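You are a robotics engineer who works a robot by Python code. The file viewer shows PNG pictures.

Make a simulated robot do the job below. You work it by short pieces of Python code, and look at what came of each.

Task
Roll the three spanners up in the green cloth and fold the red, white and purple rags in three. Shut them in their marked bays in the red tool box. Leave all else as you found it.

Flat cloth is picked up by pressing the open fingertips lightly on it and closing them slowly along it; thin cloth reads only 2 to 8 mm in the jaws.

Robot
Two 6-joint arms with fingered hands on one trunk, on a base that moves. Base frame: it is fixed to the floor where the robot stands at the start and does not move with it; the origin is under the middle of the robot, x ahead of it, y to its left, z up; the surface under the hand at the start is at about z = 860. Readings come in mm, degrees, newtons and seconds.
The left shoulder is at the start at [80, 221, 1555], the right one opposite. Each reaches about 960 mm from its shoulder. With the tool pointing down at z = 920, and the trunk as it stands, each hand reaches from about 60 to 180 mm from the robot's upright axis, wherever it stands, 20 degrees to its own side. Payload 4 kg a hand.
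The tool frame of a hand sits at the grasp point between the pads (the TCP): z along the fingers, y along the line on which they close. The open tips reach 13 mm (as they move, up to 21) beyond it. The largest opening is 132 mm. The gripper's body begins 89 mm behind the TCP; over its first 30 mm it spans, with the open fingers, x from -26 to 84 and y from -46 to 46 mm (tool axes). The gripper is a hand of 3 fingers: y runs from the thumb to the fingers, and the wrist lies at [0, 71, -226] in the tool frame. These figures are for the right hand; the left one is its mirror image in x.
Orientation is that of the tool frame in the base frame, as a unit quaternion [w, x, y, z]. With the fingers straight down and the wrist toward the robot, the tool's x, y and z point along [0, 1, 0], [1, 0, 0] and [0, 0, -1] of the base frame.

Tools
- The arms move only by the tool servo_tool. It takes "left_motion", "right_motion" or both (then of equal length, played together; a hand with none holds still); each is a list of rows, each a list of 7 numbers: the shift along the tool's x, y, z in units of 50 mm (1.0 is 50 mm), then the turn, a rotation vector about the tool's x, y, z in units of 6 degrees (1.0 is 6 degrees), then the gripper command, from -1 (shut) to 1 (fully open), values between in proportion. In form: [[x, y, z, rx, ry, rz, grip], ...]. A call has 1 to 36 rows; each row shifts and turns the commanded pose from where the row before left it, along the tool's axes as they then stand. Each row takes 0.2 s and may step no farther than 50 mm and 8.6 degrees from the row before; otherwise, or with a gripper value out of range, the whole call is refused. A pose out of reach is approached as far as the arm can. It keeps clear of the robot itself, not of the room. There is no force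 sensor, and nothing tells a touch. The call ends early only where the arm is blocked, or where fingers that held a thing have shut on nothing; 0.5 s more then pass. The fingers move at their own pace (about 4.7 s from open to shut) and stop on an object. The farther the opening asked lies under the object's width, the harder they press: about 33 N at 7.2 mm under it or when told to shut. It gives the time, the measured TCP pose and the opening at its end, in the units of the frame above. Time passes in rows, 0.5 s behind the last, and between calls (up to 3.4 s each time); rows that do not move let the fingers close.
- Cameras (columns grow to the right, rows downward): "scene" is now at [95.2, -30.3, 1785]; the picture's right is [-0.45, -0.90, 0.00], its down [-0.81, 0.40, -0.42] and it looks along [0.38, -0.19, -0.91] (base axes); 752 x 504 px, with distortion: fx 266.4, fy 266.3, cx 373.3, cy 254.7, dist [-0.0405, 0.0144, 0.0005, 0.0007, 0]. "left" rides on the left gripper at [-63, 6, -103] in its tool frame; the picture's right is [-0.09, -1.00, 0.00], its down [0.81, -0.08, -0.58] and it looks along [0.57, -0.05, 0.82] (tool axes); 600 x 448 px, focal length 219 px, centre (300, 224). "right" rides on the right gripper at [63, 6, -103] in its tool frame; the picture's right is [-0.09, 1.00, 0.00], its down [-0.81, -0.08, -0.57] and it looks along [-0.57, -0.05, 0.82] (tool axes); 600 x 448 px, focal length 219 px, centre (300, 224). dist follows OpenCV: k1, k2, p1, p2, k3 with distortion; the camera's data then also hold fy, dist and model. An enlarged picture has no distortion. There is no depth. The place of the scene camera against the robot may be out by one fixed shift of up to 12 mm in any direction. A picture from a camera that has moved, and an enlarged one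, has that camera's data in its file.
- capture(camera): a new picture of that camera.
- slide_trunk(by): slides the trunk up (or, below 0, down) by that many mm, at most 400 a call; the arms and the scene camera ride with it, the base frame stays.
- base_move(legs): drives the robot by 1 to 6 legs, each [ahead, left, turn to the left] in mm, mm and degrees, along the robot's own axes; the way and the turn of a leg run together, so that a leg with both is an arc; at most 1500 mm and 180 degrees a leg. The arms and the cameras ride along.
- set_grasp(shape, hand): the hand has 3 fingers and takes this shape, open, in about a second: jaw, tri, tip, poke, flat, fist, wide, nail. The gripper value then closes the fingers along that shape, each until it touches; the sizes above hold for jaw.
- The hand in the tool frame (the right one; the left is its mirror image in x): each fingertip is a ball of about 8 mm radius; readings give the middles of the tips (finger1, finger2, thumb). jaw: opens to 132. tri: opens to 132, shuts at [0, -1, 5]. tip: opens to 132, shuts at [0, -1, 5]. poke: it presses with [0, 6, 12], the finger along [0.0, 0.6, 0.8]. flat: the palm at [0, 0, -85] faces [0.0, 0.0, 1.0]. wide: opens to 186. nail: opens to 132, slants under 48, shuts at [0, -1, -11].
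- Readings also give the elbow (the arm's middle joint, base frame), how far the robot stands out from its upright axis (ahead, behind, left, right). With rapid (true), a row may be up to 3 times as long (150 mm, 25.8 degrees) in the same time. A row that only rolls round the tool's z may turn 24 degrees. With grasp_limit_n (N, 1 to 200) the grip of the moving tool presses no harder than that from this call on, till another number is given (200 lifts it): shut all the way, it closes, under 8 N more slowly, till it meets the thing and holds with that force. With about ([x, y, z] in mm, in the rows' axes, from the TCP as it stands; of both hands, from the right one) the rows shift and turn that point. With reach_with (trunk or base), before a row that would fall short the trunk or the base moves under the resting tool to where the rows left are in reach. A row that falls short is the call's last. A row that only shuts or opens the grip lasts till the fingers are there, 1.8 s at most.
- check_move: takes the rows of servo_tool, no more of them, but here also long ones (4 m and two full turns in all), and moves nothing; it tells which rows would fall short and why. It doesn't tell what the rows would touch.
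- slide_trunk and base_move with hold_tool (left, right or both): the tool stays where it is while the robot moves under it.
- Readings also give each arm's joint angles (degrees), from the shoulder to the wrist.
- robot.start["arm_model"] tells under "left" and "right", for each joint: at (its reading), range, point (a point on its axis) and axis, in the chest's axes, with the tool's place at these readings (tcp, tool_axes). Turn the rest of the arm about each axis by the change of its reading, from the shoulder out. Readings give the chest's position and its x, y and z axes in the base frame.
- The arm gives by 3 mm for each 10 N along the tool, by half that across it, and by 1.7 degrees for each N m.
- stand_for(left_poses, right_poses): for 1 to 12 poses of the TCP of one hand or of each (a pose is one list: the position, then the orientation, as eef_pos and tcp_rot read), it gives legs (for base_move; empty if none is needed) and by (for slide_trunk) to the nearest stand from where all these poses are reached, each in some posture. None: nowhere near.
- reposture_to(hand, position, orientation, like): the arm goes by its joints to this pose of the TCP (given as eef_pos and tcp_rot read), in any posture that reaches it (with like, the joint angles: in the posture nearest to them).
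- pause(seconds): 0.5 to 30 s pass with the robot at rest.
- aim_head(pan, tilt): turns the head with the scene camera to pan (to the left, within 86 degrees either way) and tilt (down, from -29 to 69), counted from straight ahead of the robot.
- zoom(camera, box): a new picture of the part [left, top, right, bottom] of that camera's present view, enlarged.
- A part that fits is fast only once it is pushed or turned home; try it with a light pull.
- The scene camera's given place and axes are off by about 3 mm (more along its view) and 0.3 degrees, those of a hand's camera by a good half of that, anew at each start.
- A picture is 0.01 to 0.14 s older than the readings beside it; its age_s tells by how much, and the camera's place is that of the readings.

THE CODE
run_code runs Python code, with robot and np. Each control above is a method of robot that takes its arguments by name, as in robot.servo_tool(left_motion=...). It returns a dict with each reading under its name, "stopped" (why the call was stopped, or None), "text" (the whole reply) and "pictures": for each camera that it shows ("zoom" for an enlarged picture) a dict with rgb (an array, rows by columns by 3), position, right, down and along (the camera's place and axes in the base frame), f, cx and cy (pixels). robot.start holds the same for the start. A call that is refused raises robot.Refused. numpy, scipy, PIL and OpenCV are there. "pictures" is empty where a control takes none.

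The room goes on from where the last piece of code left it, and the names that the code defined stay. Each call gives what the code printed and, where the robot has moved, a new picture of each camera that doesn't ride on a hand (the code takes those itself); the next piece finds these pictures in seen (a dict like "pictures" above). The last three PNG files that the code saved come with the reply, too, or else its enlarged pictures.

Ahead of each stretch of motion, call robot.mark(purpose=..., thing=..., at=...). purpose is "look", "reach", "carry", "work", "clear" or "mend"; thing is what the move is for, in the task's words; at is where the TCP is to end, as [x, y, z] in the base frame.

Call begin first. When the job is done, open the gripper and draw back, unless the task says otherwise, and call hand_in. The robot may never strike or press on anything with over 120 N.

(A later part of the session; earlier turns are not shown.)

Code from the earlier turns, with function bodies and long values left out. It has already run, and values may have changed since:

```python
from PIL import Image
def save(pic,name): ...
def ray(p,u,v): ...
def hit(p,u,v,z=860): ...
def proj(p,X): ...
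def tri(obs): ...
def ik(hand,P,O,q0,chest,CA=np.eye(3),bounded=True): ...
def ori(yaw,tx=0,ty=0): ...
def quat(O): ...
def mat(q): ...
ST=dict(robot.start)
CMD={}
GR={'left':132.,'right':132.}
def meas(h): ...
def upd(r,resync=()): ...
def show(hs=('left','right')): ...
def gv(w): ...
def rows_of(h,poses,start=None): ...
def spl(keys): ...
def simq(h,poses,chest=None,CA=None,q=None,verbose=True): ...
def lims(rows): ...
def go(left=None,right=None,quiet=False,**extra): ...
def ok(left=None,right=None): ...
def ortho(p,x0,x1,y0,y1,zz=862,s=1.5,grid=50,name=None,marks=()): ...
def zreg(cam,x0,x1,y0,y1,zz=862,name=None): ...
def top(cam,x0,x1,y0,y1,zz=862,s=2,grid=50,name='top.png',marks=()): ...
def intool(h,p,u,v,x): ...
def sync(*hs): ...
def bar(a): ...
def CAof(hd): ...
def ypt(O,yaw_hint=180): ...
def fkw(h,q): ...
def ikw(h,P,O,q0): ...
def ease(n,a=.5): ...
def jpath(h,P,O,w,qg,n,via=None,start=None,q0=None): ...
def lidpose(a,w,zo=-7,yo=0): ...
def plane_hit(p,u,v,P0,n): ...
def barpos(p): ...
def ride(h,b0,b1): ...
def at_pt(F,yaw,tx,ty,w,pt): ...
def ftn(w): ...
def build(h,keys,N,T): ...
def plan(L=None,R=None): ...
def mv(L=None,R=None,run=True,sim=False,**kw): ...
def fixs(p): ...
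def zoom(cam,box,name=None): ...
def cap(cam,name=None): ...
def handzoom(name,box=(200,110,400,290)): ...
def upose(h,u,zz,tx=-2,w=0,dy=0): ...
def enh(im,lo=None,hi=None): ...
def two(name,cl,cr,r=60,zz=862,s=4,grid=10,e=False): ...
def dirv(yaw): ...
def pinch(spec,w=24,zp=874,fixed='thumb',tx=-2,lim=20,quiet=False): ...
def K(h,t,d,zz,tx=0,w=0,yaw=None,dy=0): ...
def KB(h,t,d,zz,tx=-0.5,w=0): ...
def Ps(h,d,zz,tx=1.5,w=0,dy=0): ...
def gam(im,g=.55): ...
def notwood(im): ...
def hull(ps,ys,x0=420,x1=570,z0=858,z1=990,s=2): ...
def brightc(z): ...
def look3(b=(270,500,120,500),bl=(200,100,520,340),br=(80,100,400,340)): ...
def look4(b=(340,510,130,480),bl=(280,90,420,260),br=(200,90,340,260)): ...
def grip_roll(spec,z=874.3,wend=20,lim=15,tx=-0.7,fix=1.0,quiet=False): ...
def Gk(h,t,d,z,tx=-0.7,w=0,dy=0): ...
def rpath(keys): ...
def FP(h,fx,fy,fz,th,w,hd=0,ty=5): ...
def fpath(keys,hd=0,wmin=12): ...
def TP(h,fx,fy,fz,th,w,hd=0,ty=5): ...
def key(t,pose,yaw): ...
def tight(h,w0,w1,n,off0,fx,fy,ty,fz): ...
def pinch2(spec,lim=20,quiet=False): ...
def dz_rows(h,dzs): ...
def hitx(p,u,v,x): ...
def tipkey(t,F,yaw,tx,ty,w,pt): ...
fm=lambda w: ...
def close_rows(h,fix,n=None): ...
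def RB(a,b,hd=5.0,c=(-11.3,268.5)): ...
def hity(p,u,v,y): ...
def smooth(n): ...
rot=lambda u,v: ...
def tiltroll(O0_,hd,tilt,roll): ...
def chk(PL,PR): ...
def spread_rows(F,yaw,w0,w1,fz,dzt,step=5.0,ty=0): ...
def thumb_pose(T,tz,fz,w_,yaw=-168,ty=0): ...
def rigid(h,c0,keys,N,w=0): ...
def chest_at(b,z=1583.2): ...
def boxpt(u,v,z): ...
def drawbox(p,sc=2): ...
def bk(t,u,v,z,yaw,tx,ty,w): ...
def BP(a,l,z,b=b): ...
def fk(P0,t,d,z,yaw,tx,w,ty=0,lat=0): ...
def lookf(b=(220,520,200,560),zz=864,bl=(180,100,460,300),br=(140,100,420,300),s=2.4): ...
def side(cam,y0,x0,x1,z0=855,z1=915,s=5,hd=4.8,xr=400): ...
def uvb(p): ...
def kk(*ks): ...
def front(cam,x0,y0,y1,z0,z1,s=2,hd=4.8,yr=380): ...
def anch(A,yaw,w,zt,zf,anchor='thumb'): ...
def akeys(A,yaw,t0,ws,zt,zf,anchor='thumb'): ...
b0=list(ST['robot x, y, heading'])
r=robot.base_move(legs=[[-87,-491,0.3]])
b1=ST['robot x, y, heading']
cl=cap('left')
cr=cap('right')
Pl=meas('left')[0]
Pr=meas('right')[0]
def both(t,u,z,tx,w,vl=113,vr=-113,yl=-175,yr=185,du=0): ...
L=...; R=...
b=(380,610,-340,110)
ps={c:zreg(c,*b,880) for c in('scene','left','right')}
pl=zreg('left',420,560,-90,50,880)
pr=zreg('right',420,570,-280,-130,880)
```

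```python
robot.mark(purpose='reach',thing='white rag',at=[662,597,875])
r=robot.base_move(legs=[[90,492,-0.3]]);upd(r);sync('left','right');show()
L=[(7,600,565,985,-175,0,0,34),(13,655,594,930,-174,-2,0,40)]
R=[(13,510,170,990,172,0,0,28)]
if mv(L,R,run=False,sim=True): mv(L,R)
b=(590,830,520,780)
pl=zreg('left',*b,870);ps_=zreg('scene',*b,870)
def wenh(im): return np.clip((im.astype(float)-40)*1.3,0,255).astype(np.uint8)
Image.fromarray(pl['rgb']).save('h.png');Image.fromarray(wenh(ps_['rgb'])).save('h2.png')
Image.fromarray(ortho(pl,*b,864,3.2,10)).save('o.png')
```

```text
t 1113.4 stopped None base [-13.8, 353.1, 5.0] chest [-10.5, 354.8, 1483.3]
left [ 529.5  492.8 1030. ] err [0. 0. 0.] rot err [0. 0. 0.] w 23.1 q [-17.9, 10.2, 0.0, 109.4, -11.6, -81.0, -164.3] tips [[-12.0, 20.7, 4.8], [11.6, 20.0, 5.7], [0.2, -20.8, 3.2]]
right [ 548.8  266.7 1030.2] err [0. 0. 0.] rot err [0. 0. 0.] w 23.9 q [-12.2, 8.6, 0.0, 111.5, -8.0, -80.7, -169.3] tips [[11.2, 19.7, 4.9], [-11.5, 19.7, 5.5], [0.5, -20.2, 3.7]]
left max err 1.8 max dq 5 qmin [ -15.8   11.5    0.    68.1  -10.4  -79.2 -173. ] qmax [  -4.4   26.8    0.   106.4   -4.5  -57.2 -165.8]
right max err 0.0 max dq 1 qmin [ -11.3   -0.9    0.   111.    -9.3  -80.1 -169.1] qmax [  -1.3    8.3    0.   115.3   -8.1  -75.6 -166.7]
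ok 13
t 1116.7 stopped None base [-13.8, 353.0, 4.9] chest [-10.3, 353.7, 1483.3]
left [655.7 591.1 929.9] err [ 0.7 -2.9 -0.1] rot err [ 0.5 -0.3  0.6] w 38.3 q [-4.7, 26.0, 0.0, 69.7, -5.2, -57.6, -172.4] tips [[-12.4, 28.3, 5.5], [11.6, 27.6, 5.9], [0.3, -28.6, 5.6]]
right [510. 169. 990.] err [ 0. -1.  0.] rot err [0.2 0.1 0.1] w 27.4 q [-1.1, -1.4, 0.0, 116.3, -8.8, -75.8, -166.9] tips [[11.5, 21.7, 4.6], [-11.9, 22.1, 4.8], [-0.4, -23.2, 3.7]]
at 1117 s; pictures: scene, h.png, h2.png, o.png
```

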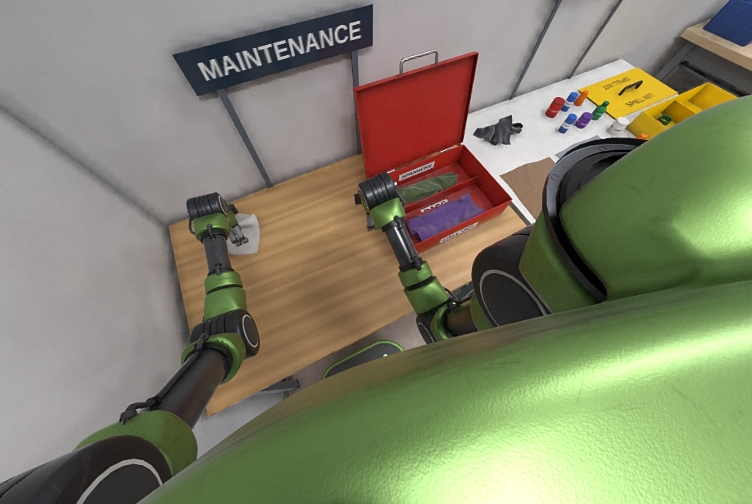

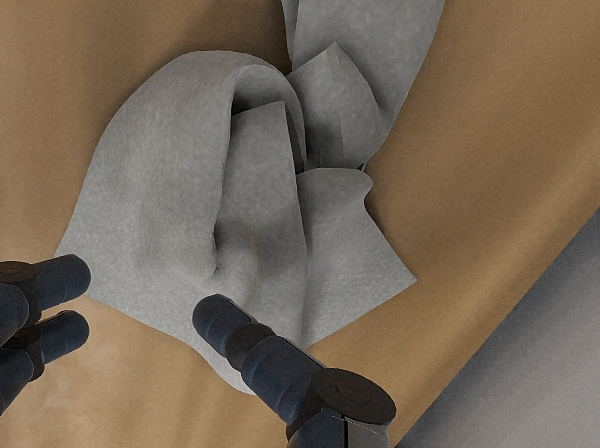

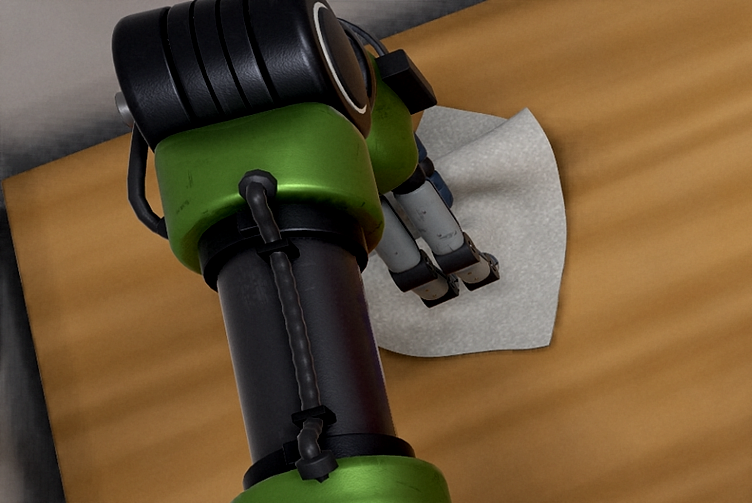

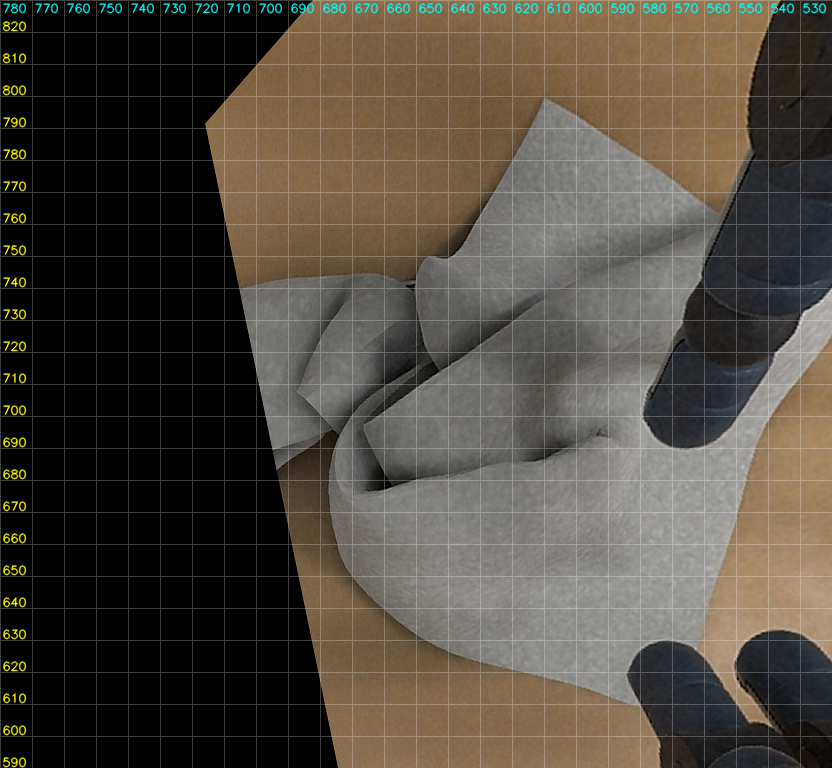

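```python
L=[(3,658,593,895,-171,-1,0,40),(6,659,593,873.8,-170,-1,0,40)]
if mv(L,None,run=False,sim=True):
    mv(L,None)
    robot.mark(purpose='carry',thing='white rag',at=[535,330,874])
    L=[(3,640,586,873.8,-168,-1,0,40),(12,520,525,873.8,-148,-1,0,40),(19,487,440,873.8,-124,-1,0,40),(26,512,360,873.8,-101,-1,0,40),(30,535,330,873.8,-93,-1,0,40)]
    if mv(L,None,run=False,sim=True): mv(L,None)
b=(340,680,220,620)
Image.fromarray(wenh(ortho(zreg('scene',*b,864),*b,864,2.2,25))).save('o2.png');cap('left','h.png');
```

```text
left max err 0.0 max dq 4 qmin [  -4.8   26.8    0.    56.2   -8.7  -54.5 -171.7] qmax [  -4.4   28.2    0.    65.8   -5.2  -46.2 -166.2]
ok 6
t 1118.4 stopped None base [-13.8, 353.0, 4.9] chest [-11.5, 353.3, 1483.4]
left [660.3 591.7 876.5] err [ 1.3 -1.3  2.7] rot err [ 0.1 -0.6 -0.1] w 38.8 q [-4.9, 27.2, 0.0, 58.5, -8.7, -46.7, -166.3] tips [[-12.4, 28.3, 5.5], [11.6, 27.6, 5.9], [0.1, -28.6, 4.5]]
left max err 0.0 max dq 5 qmin [ -37.9    6.8    0.    42.2  -39.  -100.2 -165.5] qmax [ -5.   36.4   0.   86.9  -9.1 -46.8 -59.2]
ok 30
t 1125.0 stopped None base [-13.8, 353.0, 4.9] chest [-11.3, 352.6, 1483.3]
left [535.1 329.2 875.8] err [ 0.1 -0.8  2. ] rot err [ 0.5 -0.3  0. ] w 40.1 q [-38.4, 35.3, 0.0, 44.8, -34.1, -100.6, -59.5] tips [[-11.4, 27.9, 4.9], [11.6, 27.6, 5.9], [0.1, -28.6, 4.5]]
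at 1125 s; pictures: scene, o2.png, h.png
```

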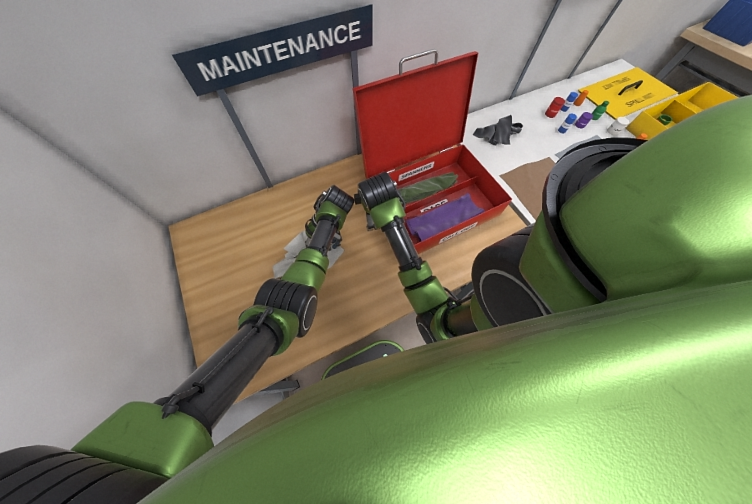

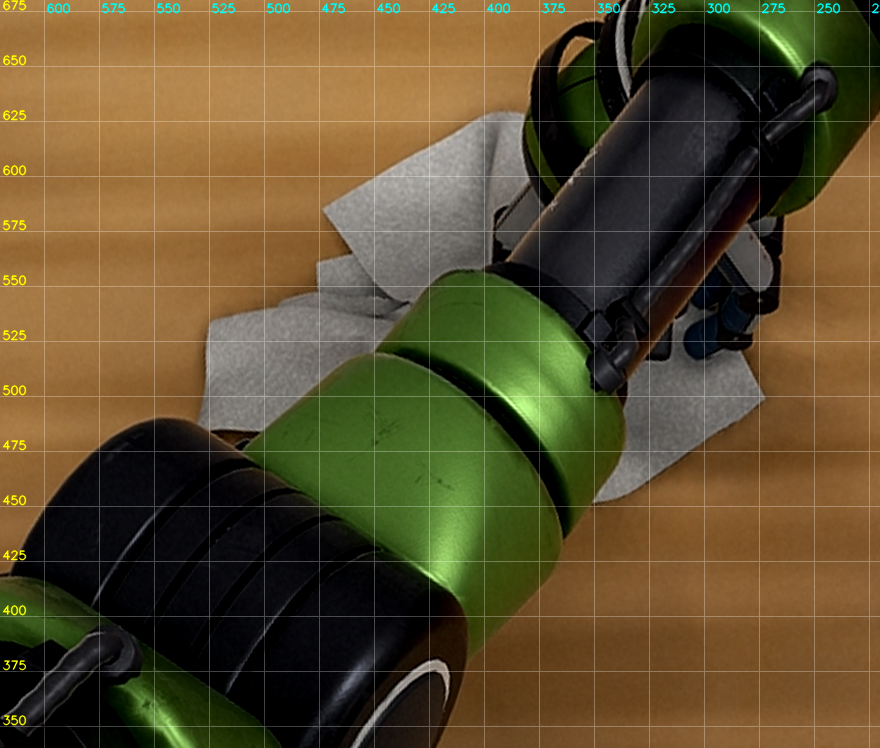

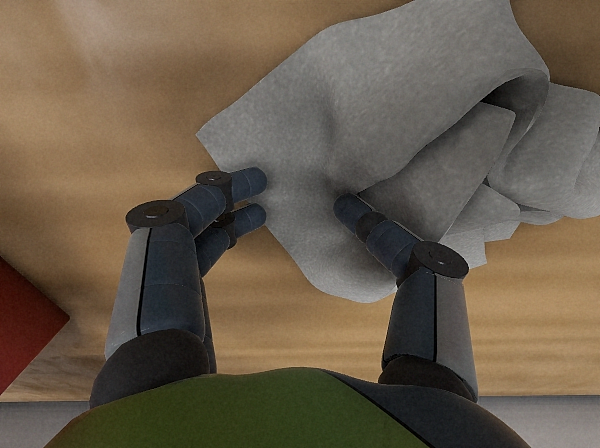

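```python
robot.mark(purpose='reach',thing='right corner of the white rag',at=[514,295,873])
L=[(3,535,332,905,-94,-1,0,40),(10,560,450,945,-130,-1,0,36),(17,570,535,945,-160,-2,0,32)]
R=[(6,510,172,988,170,0,0,28),(13,508,245,945,140,-2,0,30),(19,512,294,905,120,-4,0,31)]
if mv(L,R,run=False,sim=True): mv(L,R)
b=(440,660,240,560)
Image.fromarray(wenh(ortho(zreg('scene',*b,864),*b,864,3,25))).save('o2.png')
b=(460,580,240,360);Image.fromarray(ortho(zreg('right',*b,863),*b,863,5,10)).save('o.png')
Image.fromarray(np.hstack([zoom('left',(150,80,450,330))['rgb'],zoom('right',(100,60,460,330))['rgb']])).save('h.png')
```

```text
left max err 0.0 max dq 8 qmin [ -37.9   14.3    0.    46.3  -39.2 -104.9 -150.8] qmax [-13.   35.3   0.   89.1 -18.  -69.9 -61. ]
right max err 0.0 max dq 7 qmin [ -21.8   -0.7    0.    87.8  -36.1  -94.9 -166.4] qmax [ -1.6  10.6   0.  115.2  -9.6 -75.6 -97.7]
ok 19
t 1129.3 stopped None base [-13.8, 353.0, 4.9] chest [-10.3, 354.1, 1483.3]
left [569.7 534.2 945.2] err [-0.3 -0.8  0.2] rot err [ 0.1 -0.2  0.1] w 32.2 q [-13.3, 13.5, 0.0, 90.7, -18.4, -70.3, -150.4] tips [[-11.8, 23.9, 5.8], [12.0, 24.5, 5.7], [0.1, -24.5, 3.1]]
right [511.5 293.2 905.3] err [-0.5 -0.8  0.3] rot err [-0.2 -0.1  0.2] w 29.8 q [-22.0, 9.7, 0.0, 89.3, -36.4, -95.2, -97.9] tips [[11.9, 24.0, 4.6], [-11.8, 23.7, 4.4], [0.6, -23.7, 3.7]]
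at 1129 s; pictures: scene, o2.png, o.png, h.png
```

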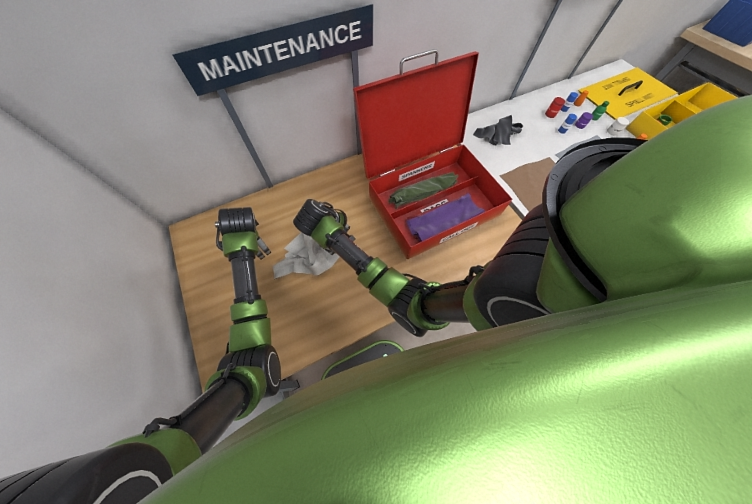

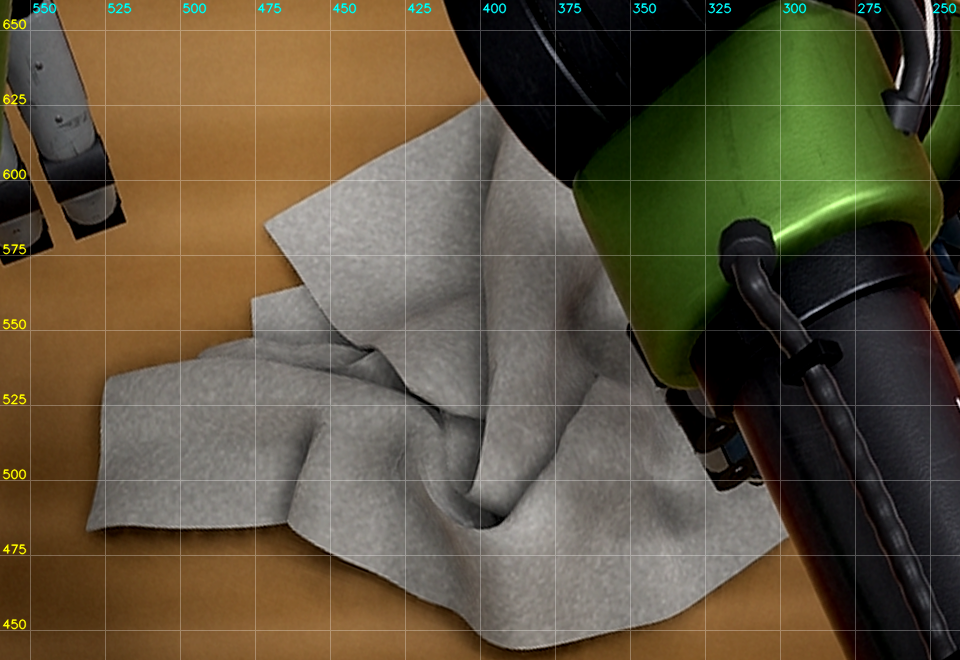

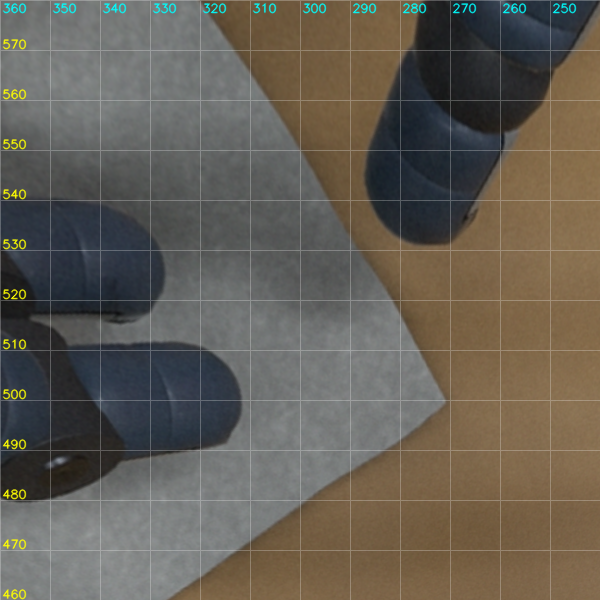

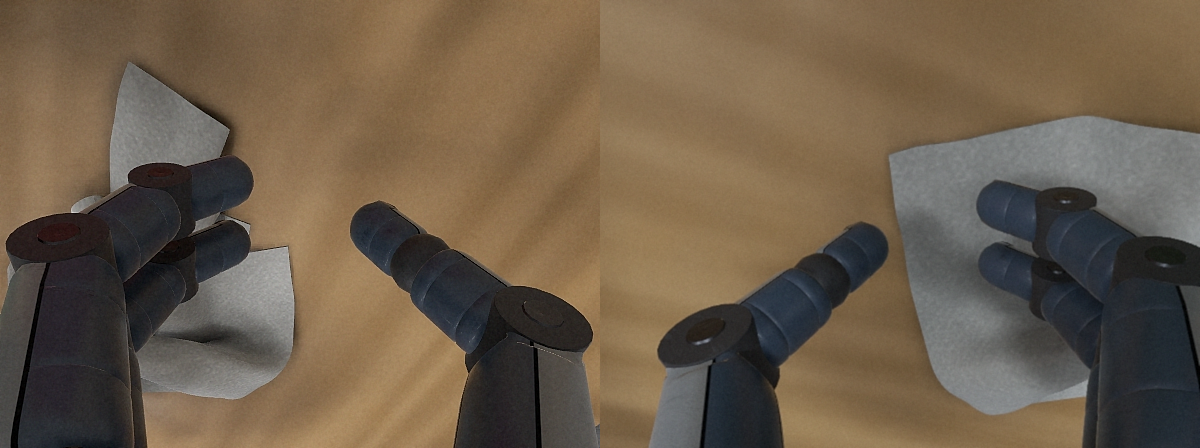

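```python
r=pinch2({'right':dict(x=516.5,y=295,yaw=120,tx=-4,ty=0,w=31,z=872.4,fix=-1)},lim=20)
Image.fromarray(gam(zoom('right',(225,115,365,245))['rgb'],.9)).save('h.png')
```

```text
t 1131.6 stopped None base [-13.8, 353.0, 4.9] chest [-10.7, 354.0, 1483.3]
right [509.4 307.2 872.3] err [ 0.  -0.1 -0.1] rot err [ 0.2 -0.1  0. ] w 5.0 q [-23.5, 10.4, 0.0, 83.0, -35.9, -91.5, -93.2] tips [[12.0, 5.0, 1.7], [-12.2, 5.1, 1.9], [0.1, 0.4, -0.8]]
at 1132 s; pictures: scene, h.png
```

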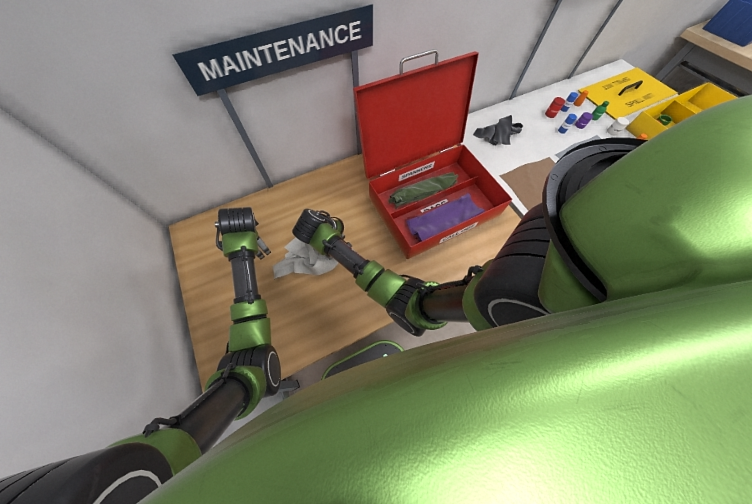

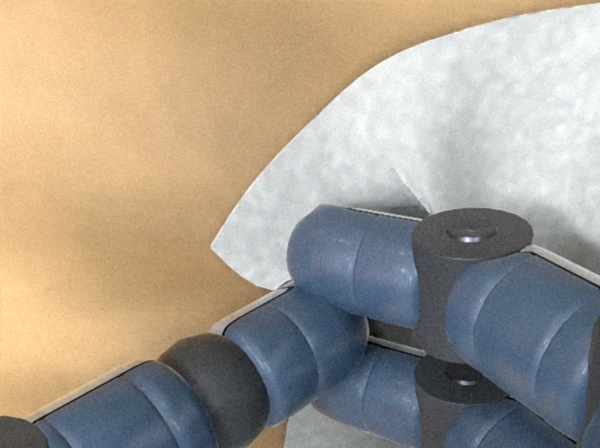

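```python
P=CMD['right'][0]
mv(None,[(2,P[0],P[1],880,120,-4,0,0),(5,P[0]+3,P[1]-4,900,122,-4,0,0)])
Image.fromarray(gam(zoom('right',(200,90,420,270))['rgb'],.9)).save('h.png')
b=(460,580,240,360);Image.fromarray(ortho(zreg('right',*b,863),*b,863,5,10)).save('o.png')
```

```text
STOPPED t: 1133.1
left_eef_pos: [569.9, 534.6, 945.1]
left_tcp_rot: [0.012, 0.82, -0.572, -0.01]
left_grip_width: 32.2
left_shape: jaw
left_fingertips: [[-11.8, 23.9, 5.8], [12.0, 24.5, 5.7], [0.1, -24.5, 3.1]]
left_joint angles: [-13.3, 13.5, 0.0, 90.6, -18.4, -70.3, -150.5]
left_elbow: [170.0, 562.0, 1128.0]
right_eef_pos: [511.8, 303.0, 899.5]
right_tcp_rot: [-0.009, -0.276, 0.96, 0.035]
right_grip_width: 0.0
right_shape: jaw
right_fingertips: [[11.8, 4.5, 3.9], [-11.5, 3.9, 4.1], [0.2, -4.0, 1.7]]
right_joint angles: [-22.9, 10.1, 0.0, 87.9, -35.8, -93.8, -98.1]
right_elbow: [176.0, 188.0, 1121.0]
right joints allow a turn about the tool's z of: [40.0, -70.0]
trunk travel left (down, up): [-736.0, 104.0]
robot x, y, heading: [-13.8, 353.0, 4.9]
stands out: [660.0, 290.0, 310.0, 320.0]
chest position: [-10.6, 353.9, 1483.3]
chest axes: [[0.9964, 0.0845, -0.0024], [-0.0845, 0.9964, -0.0001], [0.0024, 0.0003, 1.0]]
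head pan, tilt: [-26.5, 64.9]
stopped in row 5 (right hand): the held thing left the tool; the commanded pose is now the measured one
t 1133.1 stopped stopped in row 5 (right hand): the held thing left the tool; the commanded pose is now the measured one base [-13.8, 353.0, 4.9] chest [-10.6, 353.9, 1483.3]
right [511.8 303.  899.5] err [-0.6 -0.3 -0.5] rot err [ 0.2 -0.   0.1] w 0.0 q [-22.9, 10.1, 0.0, 87.9, -35.8, -93.8, -98.1] tips [[11.8, 4.5, 3.9], [-11.5, 3.9, 4.1], [0.2, -4.0, 1.7]]
at 1133 s; pictures: scene, h.png, o.png
```

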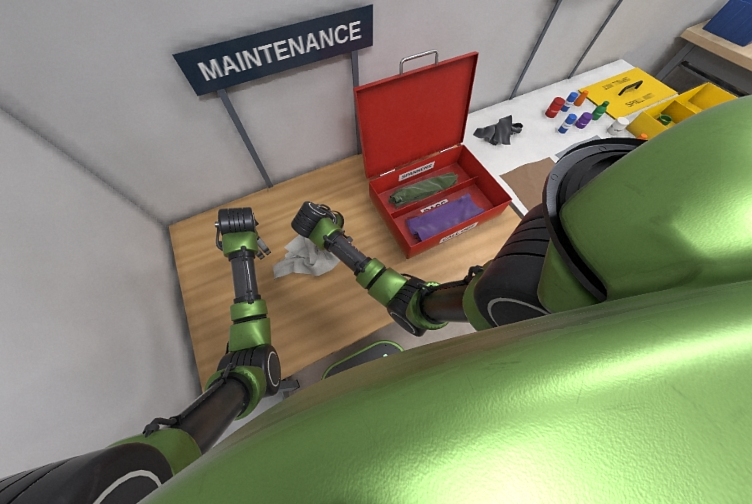

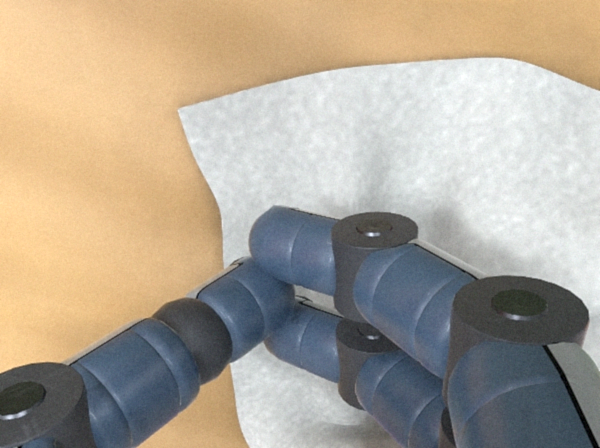

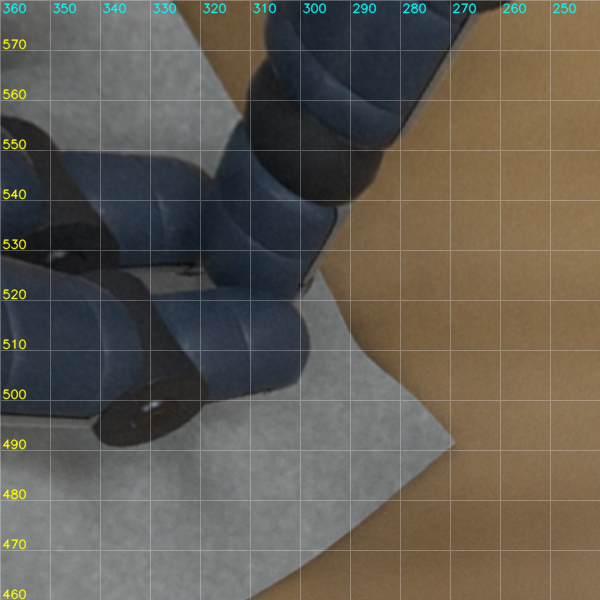

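```python
sync('right');GR['right']=0
robot.mark(purpose='mend',thing='right corner of the white rag',at=[505,306,872])
mv(None,[(9,505,306,895,123,-2,0,43)],quiet=True)
r=pinch2({'right':dict(x=505,y=306,yaw=123,tx=-2,ty=0,w=43,z=871.6,fix=-0.8)},lim=20)
Image.fromarray(gam(zoom('right',(225,115,365,245))['rgb'],.9)).save('h.png')
```

```text
t 1138.3 stopped None base [-13.8, 353.0, 4.9] chest [-11.0, 353.9, 1483.3]
right [496.1 319.1 873.3] err [-0.3 -0.2  1.7] rot err [-0.1  0.2 -0.1] w 10.1 q [-26.8, 9.3, 0.0, 84.2, -38.1, -92.0, -93.1] tips [[11.8, 6.7, 2.9], [-11.7, 5.8, 2.0], [-0.2, -5.2, -1.1]]
at 1138 s; pictures: scene, h.png
```

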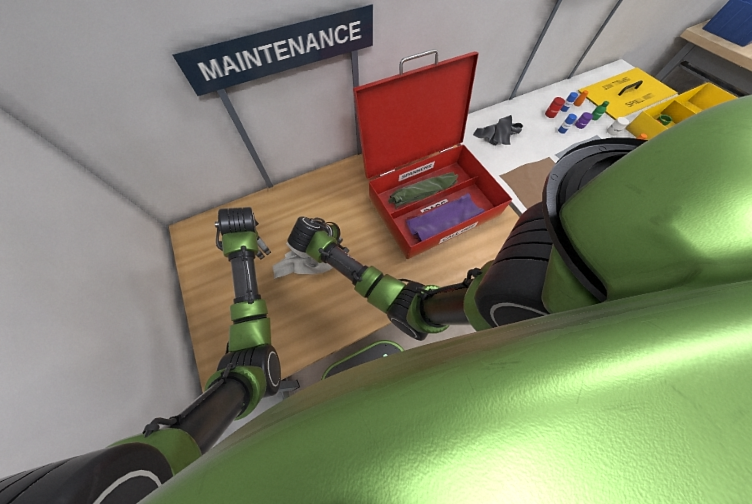

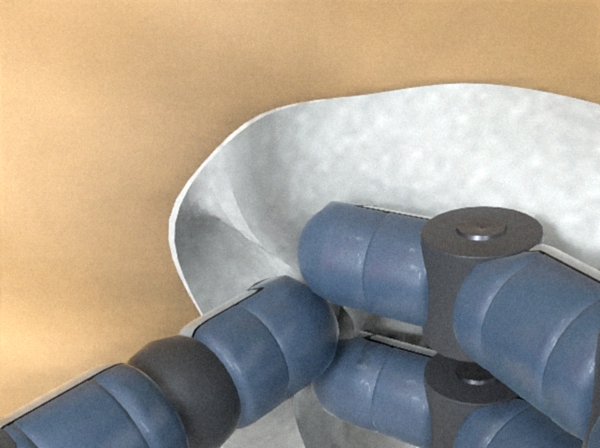

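```python
robot.mark(purpose='work',thing='white rag, spread it',at=[560,270,915])
P=CMD['right'][0]
R=[(2,P[0],P[1],881,124,-2,0,0),(6,505,308,905,135,-1,0,0),(14,555,272,918,172,0,0,0)]
if mv(None,R,run=False,sim=True): mv(None,R)
b=(440,660,220,560)
Image.fromarray(wenh(ortho(zreg('scene',*b,864),*b,864,3,25))).save('o2.png')
Image.fromarray(np.hstack([gam(zoom('left',(150,80,450,330))['rgb'],.9),gam(zoom('right',(170,80,470,330))['rgb'],.9)])).save('h.png')
```

```text
right max err 0.0 max dq 8 qmin [ -26.5    6.4    0.    83.8  -38.   -91.9 -150.3] qmax [-14.5   9.7   0.   94.4 -18.9 -65.4 -93.8]
ok 14
STOPPED t: 1140.9
left_eef_pos: [570.0, 534.5, 945.2]
left_tcp_rot: [0.012, 0.82, -0.572, -0.01]
left_grip_width: 32.2
left_shape: jaw
left_fingertips: [[-11.8, 23.9, 5.8], [12.0, 24.5, 5.7], [0.1, -24.5, 3.1]]
left_joint angles: [-13.3, 13.5, 0.0, 90.6, -18.4, -70.3, -150.5]
left_elbow: [170.0, 562.0, 1128.0]
right_eef_pos: [525.7, 291.0, 915.1]
right_tcp_rot: [-0.003, -0.516, 0.857, 0.003]
right_grip_width: 0.0
right_shape: jaw
right_fingertips: [[11.6, 1.9, 3.8], [-11.8, 2.0, 3.1], [0.5, -3.0, 0.9]]
right_joint angles: [-21.0, 6.0, 0.0, 95.0, -31.9, -77.1, -125.7]
right_elbow: [153.0, 174.0, 1114.0]
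right joints allow a turn about the tool's z of: [60.0, -40.0]
trunk travel left (down, up): [-736.0, 104.0]
robot x, y, heading: [-13.8, 353.0, 4.9]
stands out: [660.0, 290.0, 310.0, 310.0]
chest position: [-10.6, 353.8, 1483.3]
chest axes: [[0.9964, 0.0845, -0.0023], [-0.0845, 0.9964, 0.0], [0.0023, 0.0002, 1.0]]
head pan, tilt: [-26.5, 64.9]
stopped in row 11 (right hand): the held thing left the tool; the commanded pose is now the measured one
t 1140.9 stopped stopped in row 11 (right hand): the held thing left the tool; the commanded pose is now the measured one base [-13.8, 353.0, 4.9] chest [-10.6, 353.8, 1483.3]
right [525.7 291.  915.1] err [-29.3  19.   -2.9] rot err [  0.    0.5 -19.9] w 0.0 q [-21.0, 6.0, 0.0, 95.0, -31.9, -77.1, -125.7] tips [[11.6, 1.9, 3.8], [-11.8, 2.0, 3.1], [0.5, -3.0, 0.9]]
at 1141 s; pictures: scene, o2.png, h.png
```

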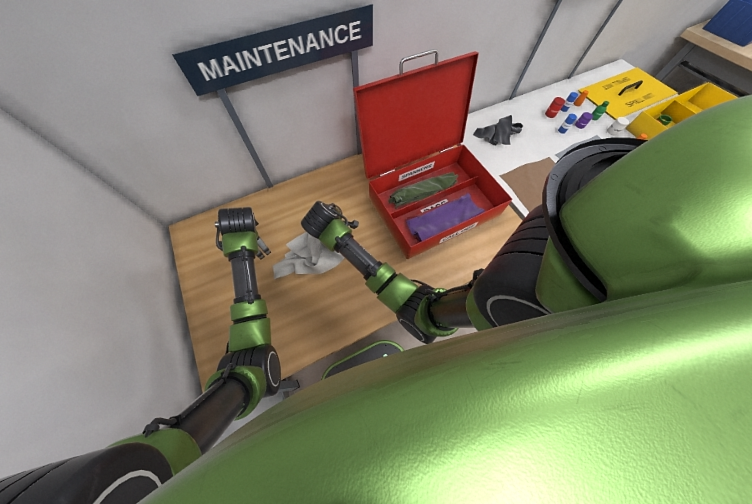

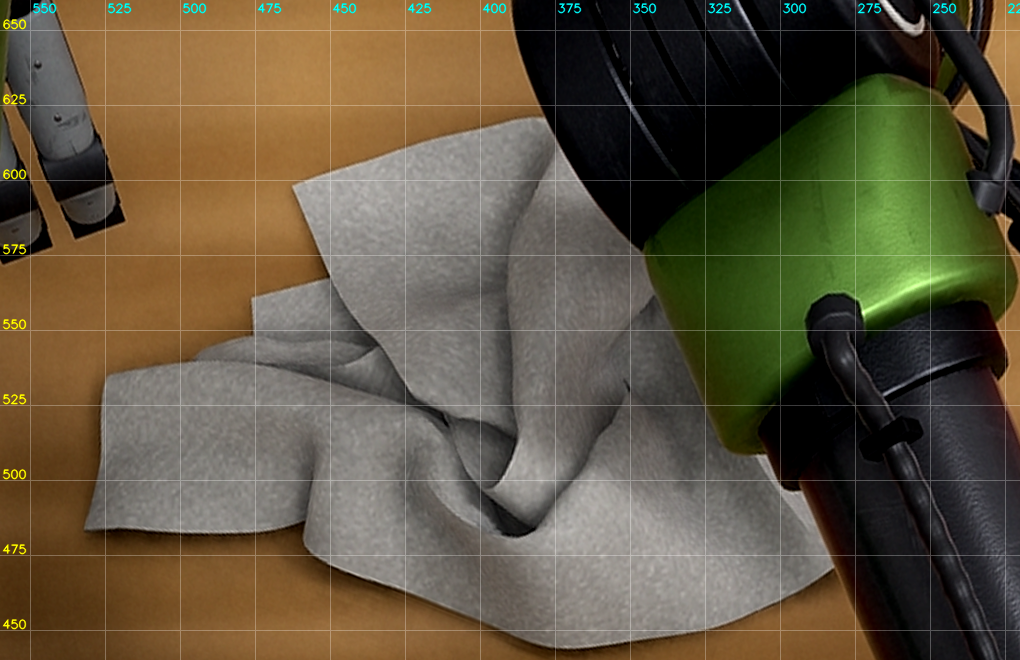

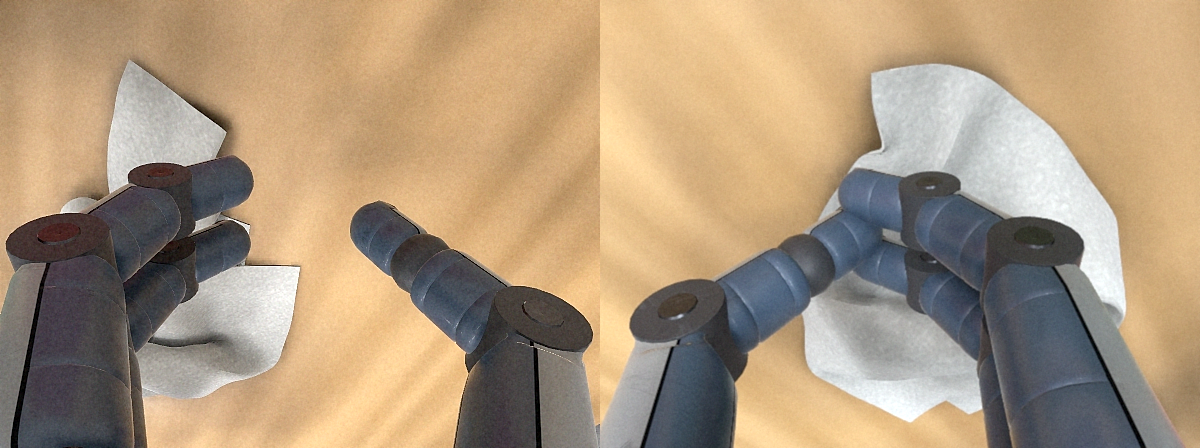

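```python
sync('right');GR['right']=0
b=(450,590,220,360)
Image.fromarray(np.hstack([ortho(zreg('right',*b,864),*b,864,4.2,10),ortho(zreg('left',*b,864),*b,864,4.2,10)])).save('o.png')
Image.fromarray(np.hstack([gam(zoom('right',(270,100,390,200))['rgb'],1.0),gam(zreg('left',470,600,230,360,870)['rgb'],1.0)])).save('h.png')
```

```text
at 1141 s; pictures: o.png, h.png
```

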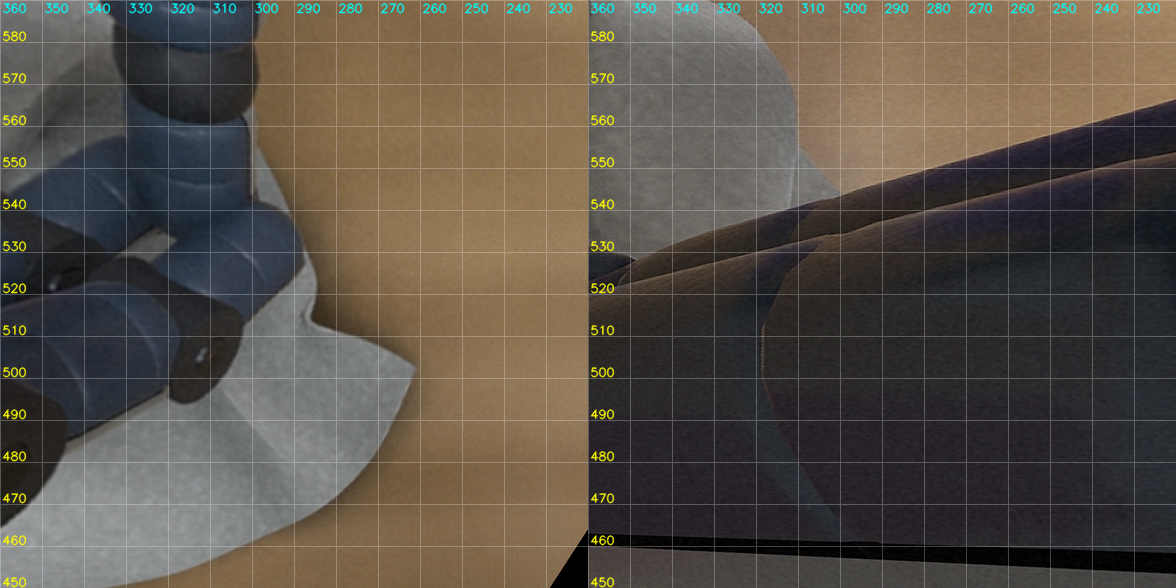

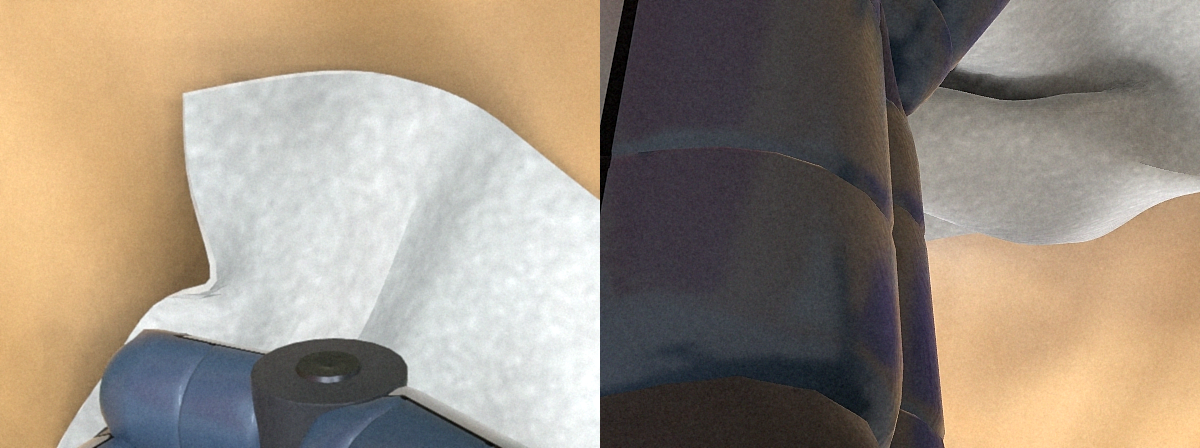

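```python
def pinch3(spec,lim=20,step=3.2,quiet=False):
    """spec: hand->dict(E edge point, yaw, w, anchor 'fingers'|'thumb', th cloth thickness, press, gap)"""
    out={};n=int(np.ceil(max(s['w'] for s in spec.values())/step))
    for h,s in spec.items():
        yaw=s['yaw'];w=s['w'];d=dirv(yaw)[:2];E=np.array(s['E'],float);th=s.get('th',2.0);z0=861.0+8-s.get('press',2.5);gap=s.get('gap',11)
        if s['anchor']=='fingers': A=E+d*(gap-(w+17));zt,zf=z0,z0+th
        else: A=E-d*(gap-(w+17));zt,zf=z0+th,z0
        def pose(wi,dz=0):
            P,tx=anch(A,yaw,max(wi,14),zt,zf,s['anchor']);O=ori(yaw,tx)
            if wi<14: P=P+np.r_[d,0]*(14-wi)/2*(-1 if s['anchor']=='fingers' else 1)*.8
            return (P+[0,0,dz],O,wi)
        out[h]=dict(pre=pose(w,20),rows=[pose(w,10),pose(w,3),pose(w),pose(w)]+[pose(max(0,w*(1-i/n))) for i in range(1,n+1)]+[pose(0)]*2)
    K={h:[(max(3,int(np.ceil(max(abs(GR[g]-spec[g]['w'])/5.2 for g in spec))),int(np.ceil(max(np.linalg.norm(CMD[g][0]-out[g]['pre'][0]) for g in spec)/18))),*o['pre'][0],*ypt(o['pre'][1],spec[h]['yaw']),spec[h]['w'])] for h,o in out.items()}
    for h in K:
        k=list(K[h][0]);k[4]=spec[h]['yaw'];K[h]=[tuple(k)]
    if not mv(K.get('left'),K.get('right'),run=False): return
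    ps=plan(K.get('left'),K.get('right'))
    R={h:list(ps[h])+out[h]['rows'] for h in out}
    m=len(list(ps.values())[0])
    if m+len(list(out.values())[0]['rows'])>36:
        go(ps.get('left'),ps.get('right'),quiet=True);R={h:out[h]['rows'] for h in out}
    return go(R.get('left'),R.get('right'),grasp_limit_n=lim,quiet=quiet)
print(dirv(130),ypt(ori(130,-3),130))
r=pinch3({'right':dict(E=(513,287),yaw=130,w=48,anchor='fingers',gap=16,th=2.0,press=2.8)},lim=25)
Image.fromarray(gam(zoom('right',(225,115,365,245))['rgb'],.9)).save('h.png')
```

```text
[ 0.6 -0.8 -0. ] [130.  -3.  -0.]
ok 10
t 1147.3 stopped None base [-13.8, 353.0, 4.9] chest [-10.8, 353.9, 1483.3]
right [487.9 316.6 872.5] err [-0.1 -0.1  0.7] rot err [-0.1 -0.1  0.1] w 9.8 q [-24.9, 7.0, 0.0, 87.6, -33.4, -87.9, -101.1] tips [[12.0, 6.9, 3.0], [-12.2, 9.0, 3.0], [-0.3, -6.1, -0.7]]
at 1147 s; pictures: scene, h.png
```

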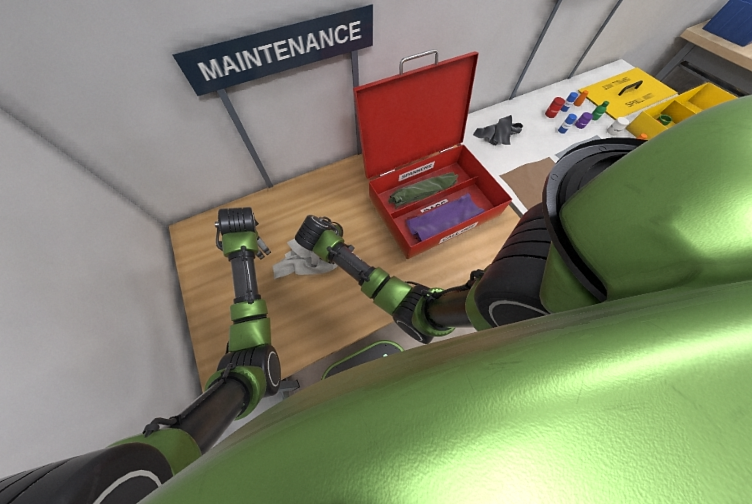

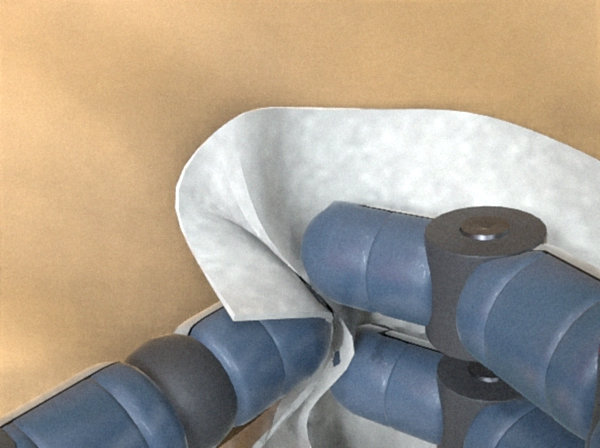

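```python
robot.mark(purpose='work',thing='white rag, spread it',at=[560,262,925])
P=CMD['right'][0]
R=[(2,P[0],P[1],881,130,-5,0,0),(6,497,306,908,140,-2,0,0),(14,560,262,925,174,0,0,0)]
if mv(None,R,run=False,sim=True): mv(None,R)
b=(440,660,220,560)
Image.fromarray(wenh(ortho(zreg('scene',*b,864),*b,864,3,25))).save('o2.png')
Image.fromarray(np.hstack([gam(zoom('left',(150,80,450,330))['rgb'],.9),gam(zoom('right',(170,80,470,330))['rgb'],.9)])).save('h.png')
```

```text
right max err 0.0 max dq 7 qmin [ -25.3    5.3    0.    87.2  -35.5  -89.1 -154.5] qmax [ -12.7    7.5    0.    96.5  -16.4  -65.4 -101.2]
ok 14
t 1150.7 stopped None base [-13.8, 353.0, 4.9] chest [-10.4, 353.6, 1483.3]
right [560.2 262.  925.4] err [0.2 0.  0.4] rot err [ 0.1 -0.2 -0.1] w 9.5 q [-12.9, 6.4, 0.0, 96.1, -16.7, -65.5, -154.2] tips [[12.0, 6.9, 3.0], [-11.6, 7.9, 3.1], [-0.3, -6.1, -0.7]]
at 1151 s; pictures: scene, o2.png, h.png
```

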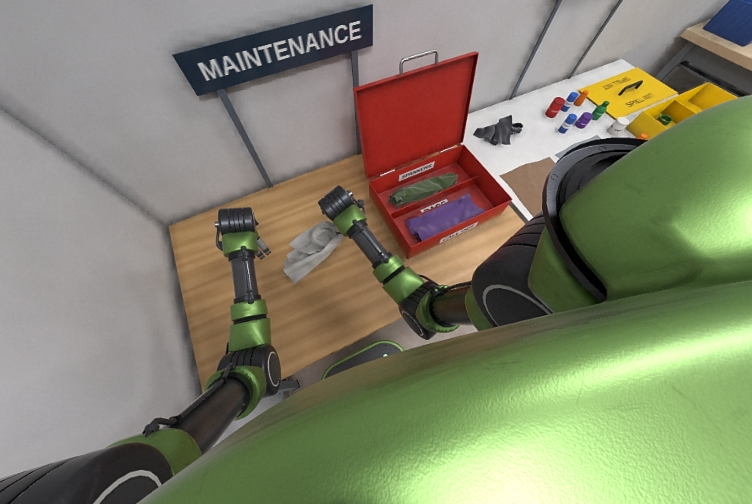

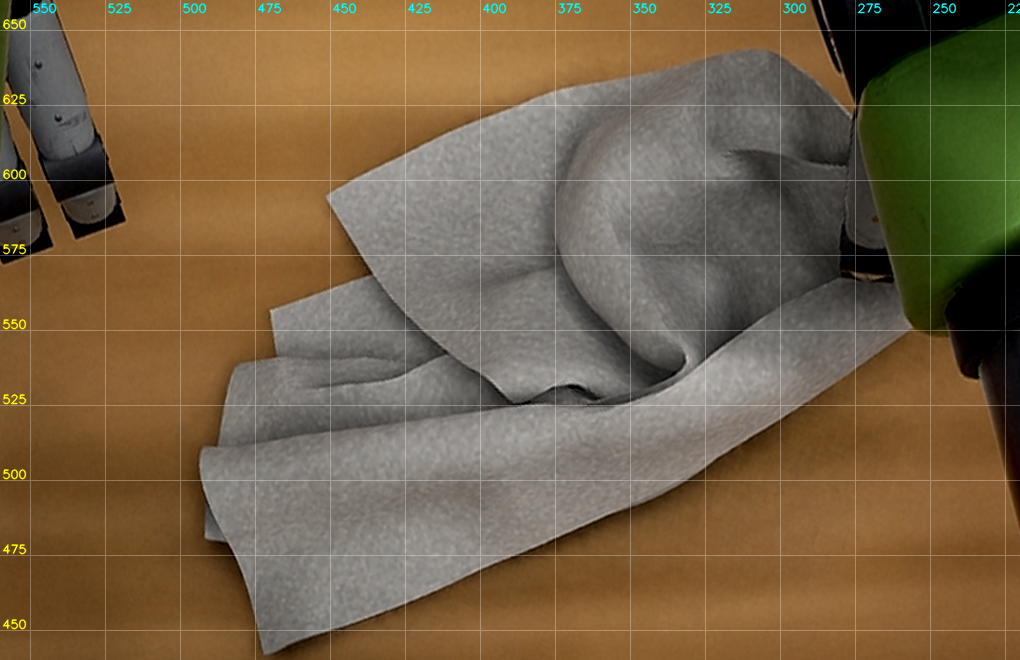

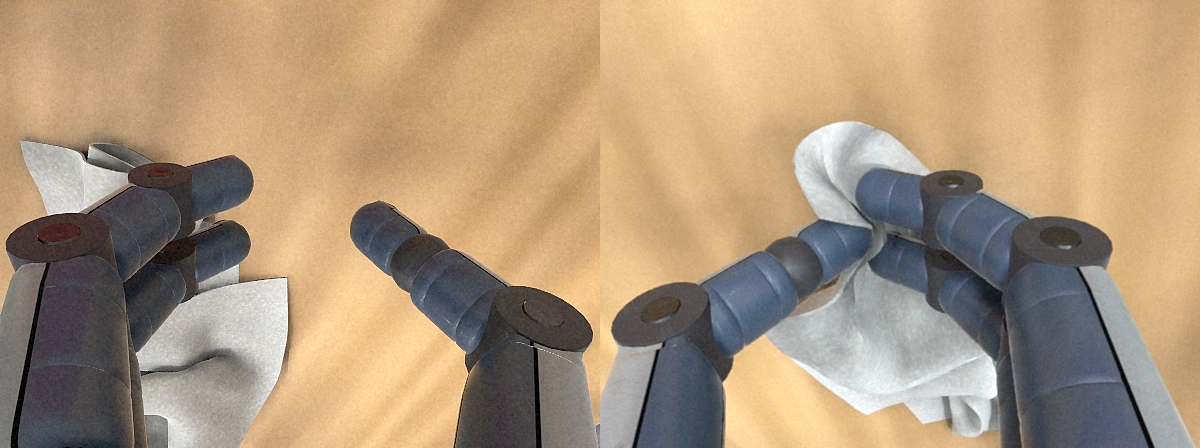

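```python
robot.mark(purpose='reach',thing='left corner of the white rag',at=[594,418,873])
L=[(9,594,419,900,-153,-3,0,39)]
if mv(L,None,run=False,sim=True): mv(L,None)
b=(530,650,360,480);Image.fromarray(ortho(zreg('left',*b,863),*b,863,5,10)).save('o.png')
Image.fromarray(gam(zoom('left',(180,90,420,290))['rgb'],.9)).save('h.png')
```

```text
left max err 0.0 max dq 3 qmin [ -25.6   15.     0.    67.6  -28.8  -69.8 -148.1] qmax [ -14.6   24.1    0.    87.4  -19.4  -67.6 -126.8]
ok 9
t 1152.9 stopped None base [-13.8, 353.0, 4.9] chest [-10.1, 353.0, 1483.3]
left [594.7 418.3 900.1] err [ 0.7 -0.7  0.1] rot err [ 0.2 -0.2  0.3] w 38.4 q [-25.9, 23.4, 0.0, 68.9, -29.2, -68.3, -126.6] tips [[-11.7, 27.9, 6.4], [11.8, 27.5, 5.9], [-0.1, -28.7, 4.2]]
at 1153 s; pictures: scene, o.png, h.png
```

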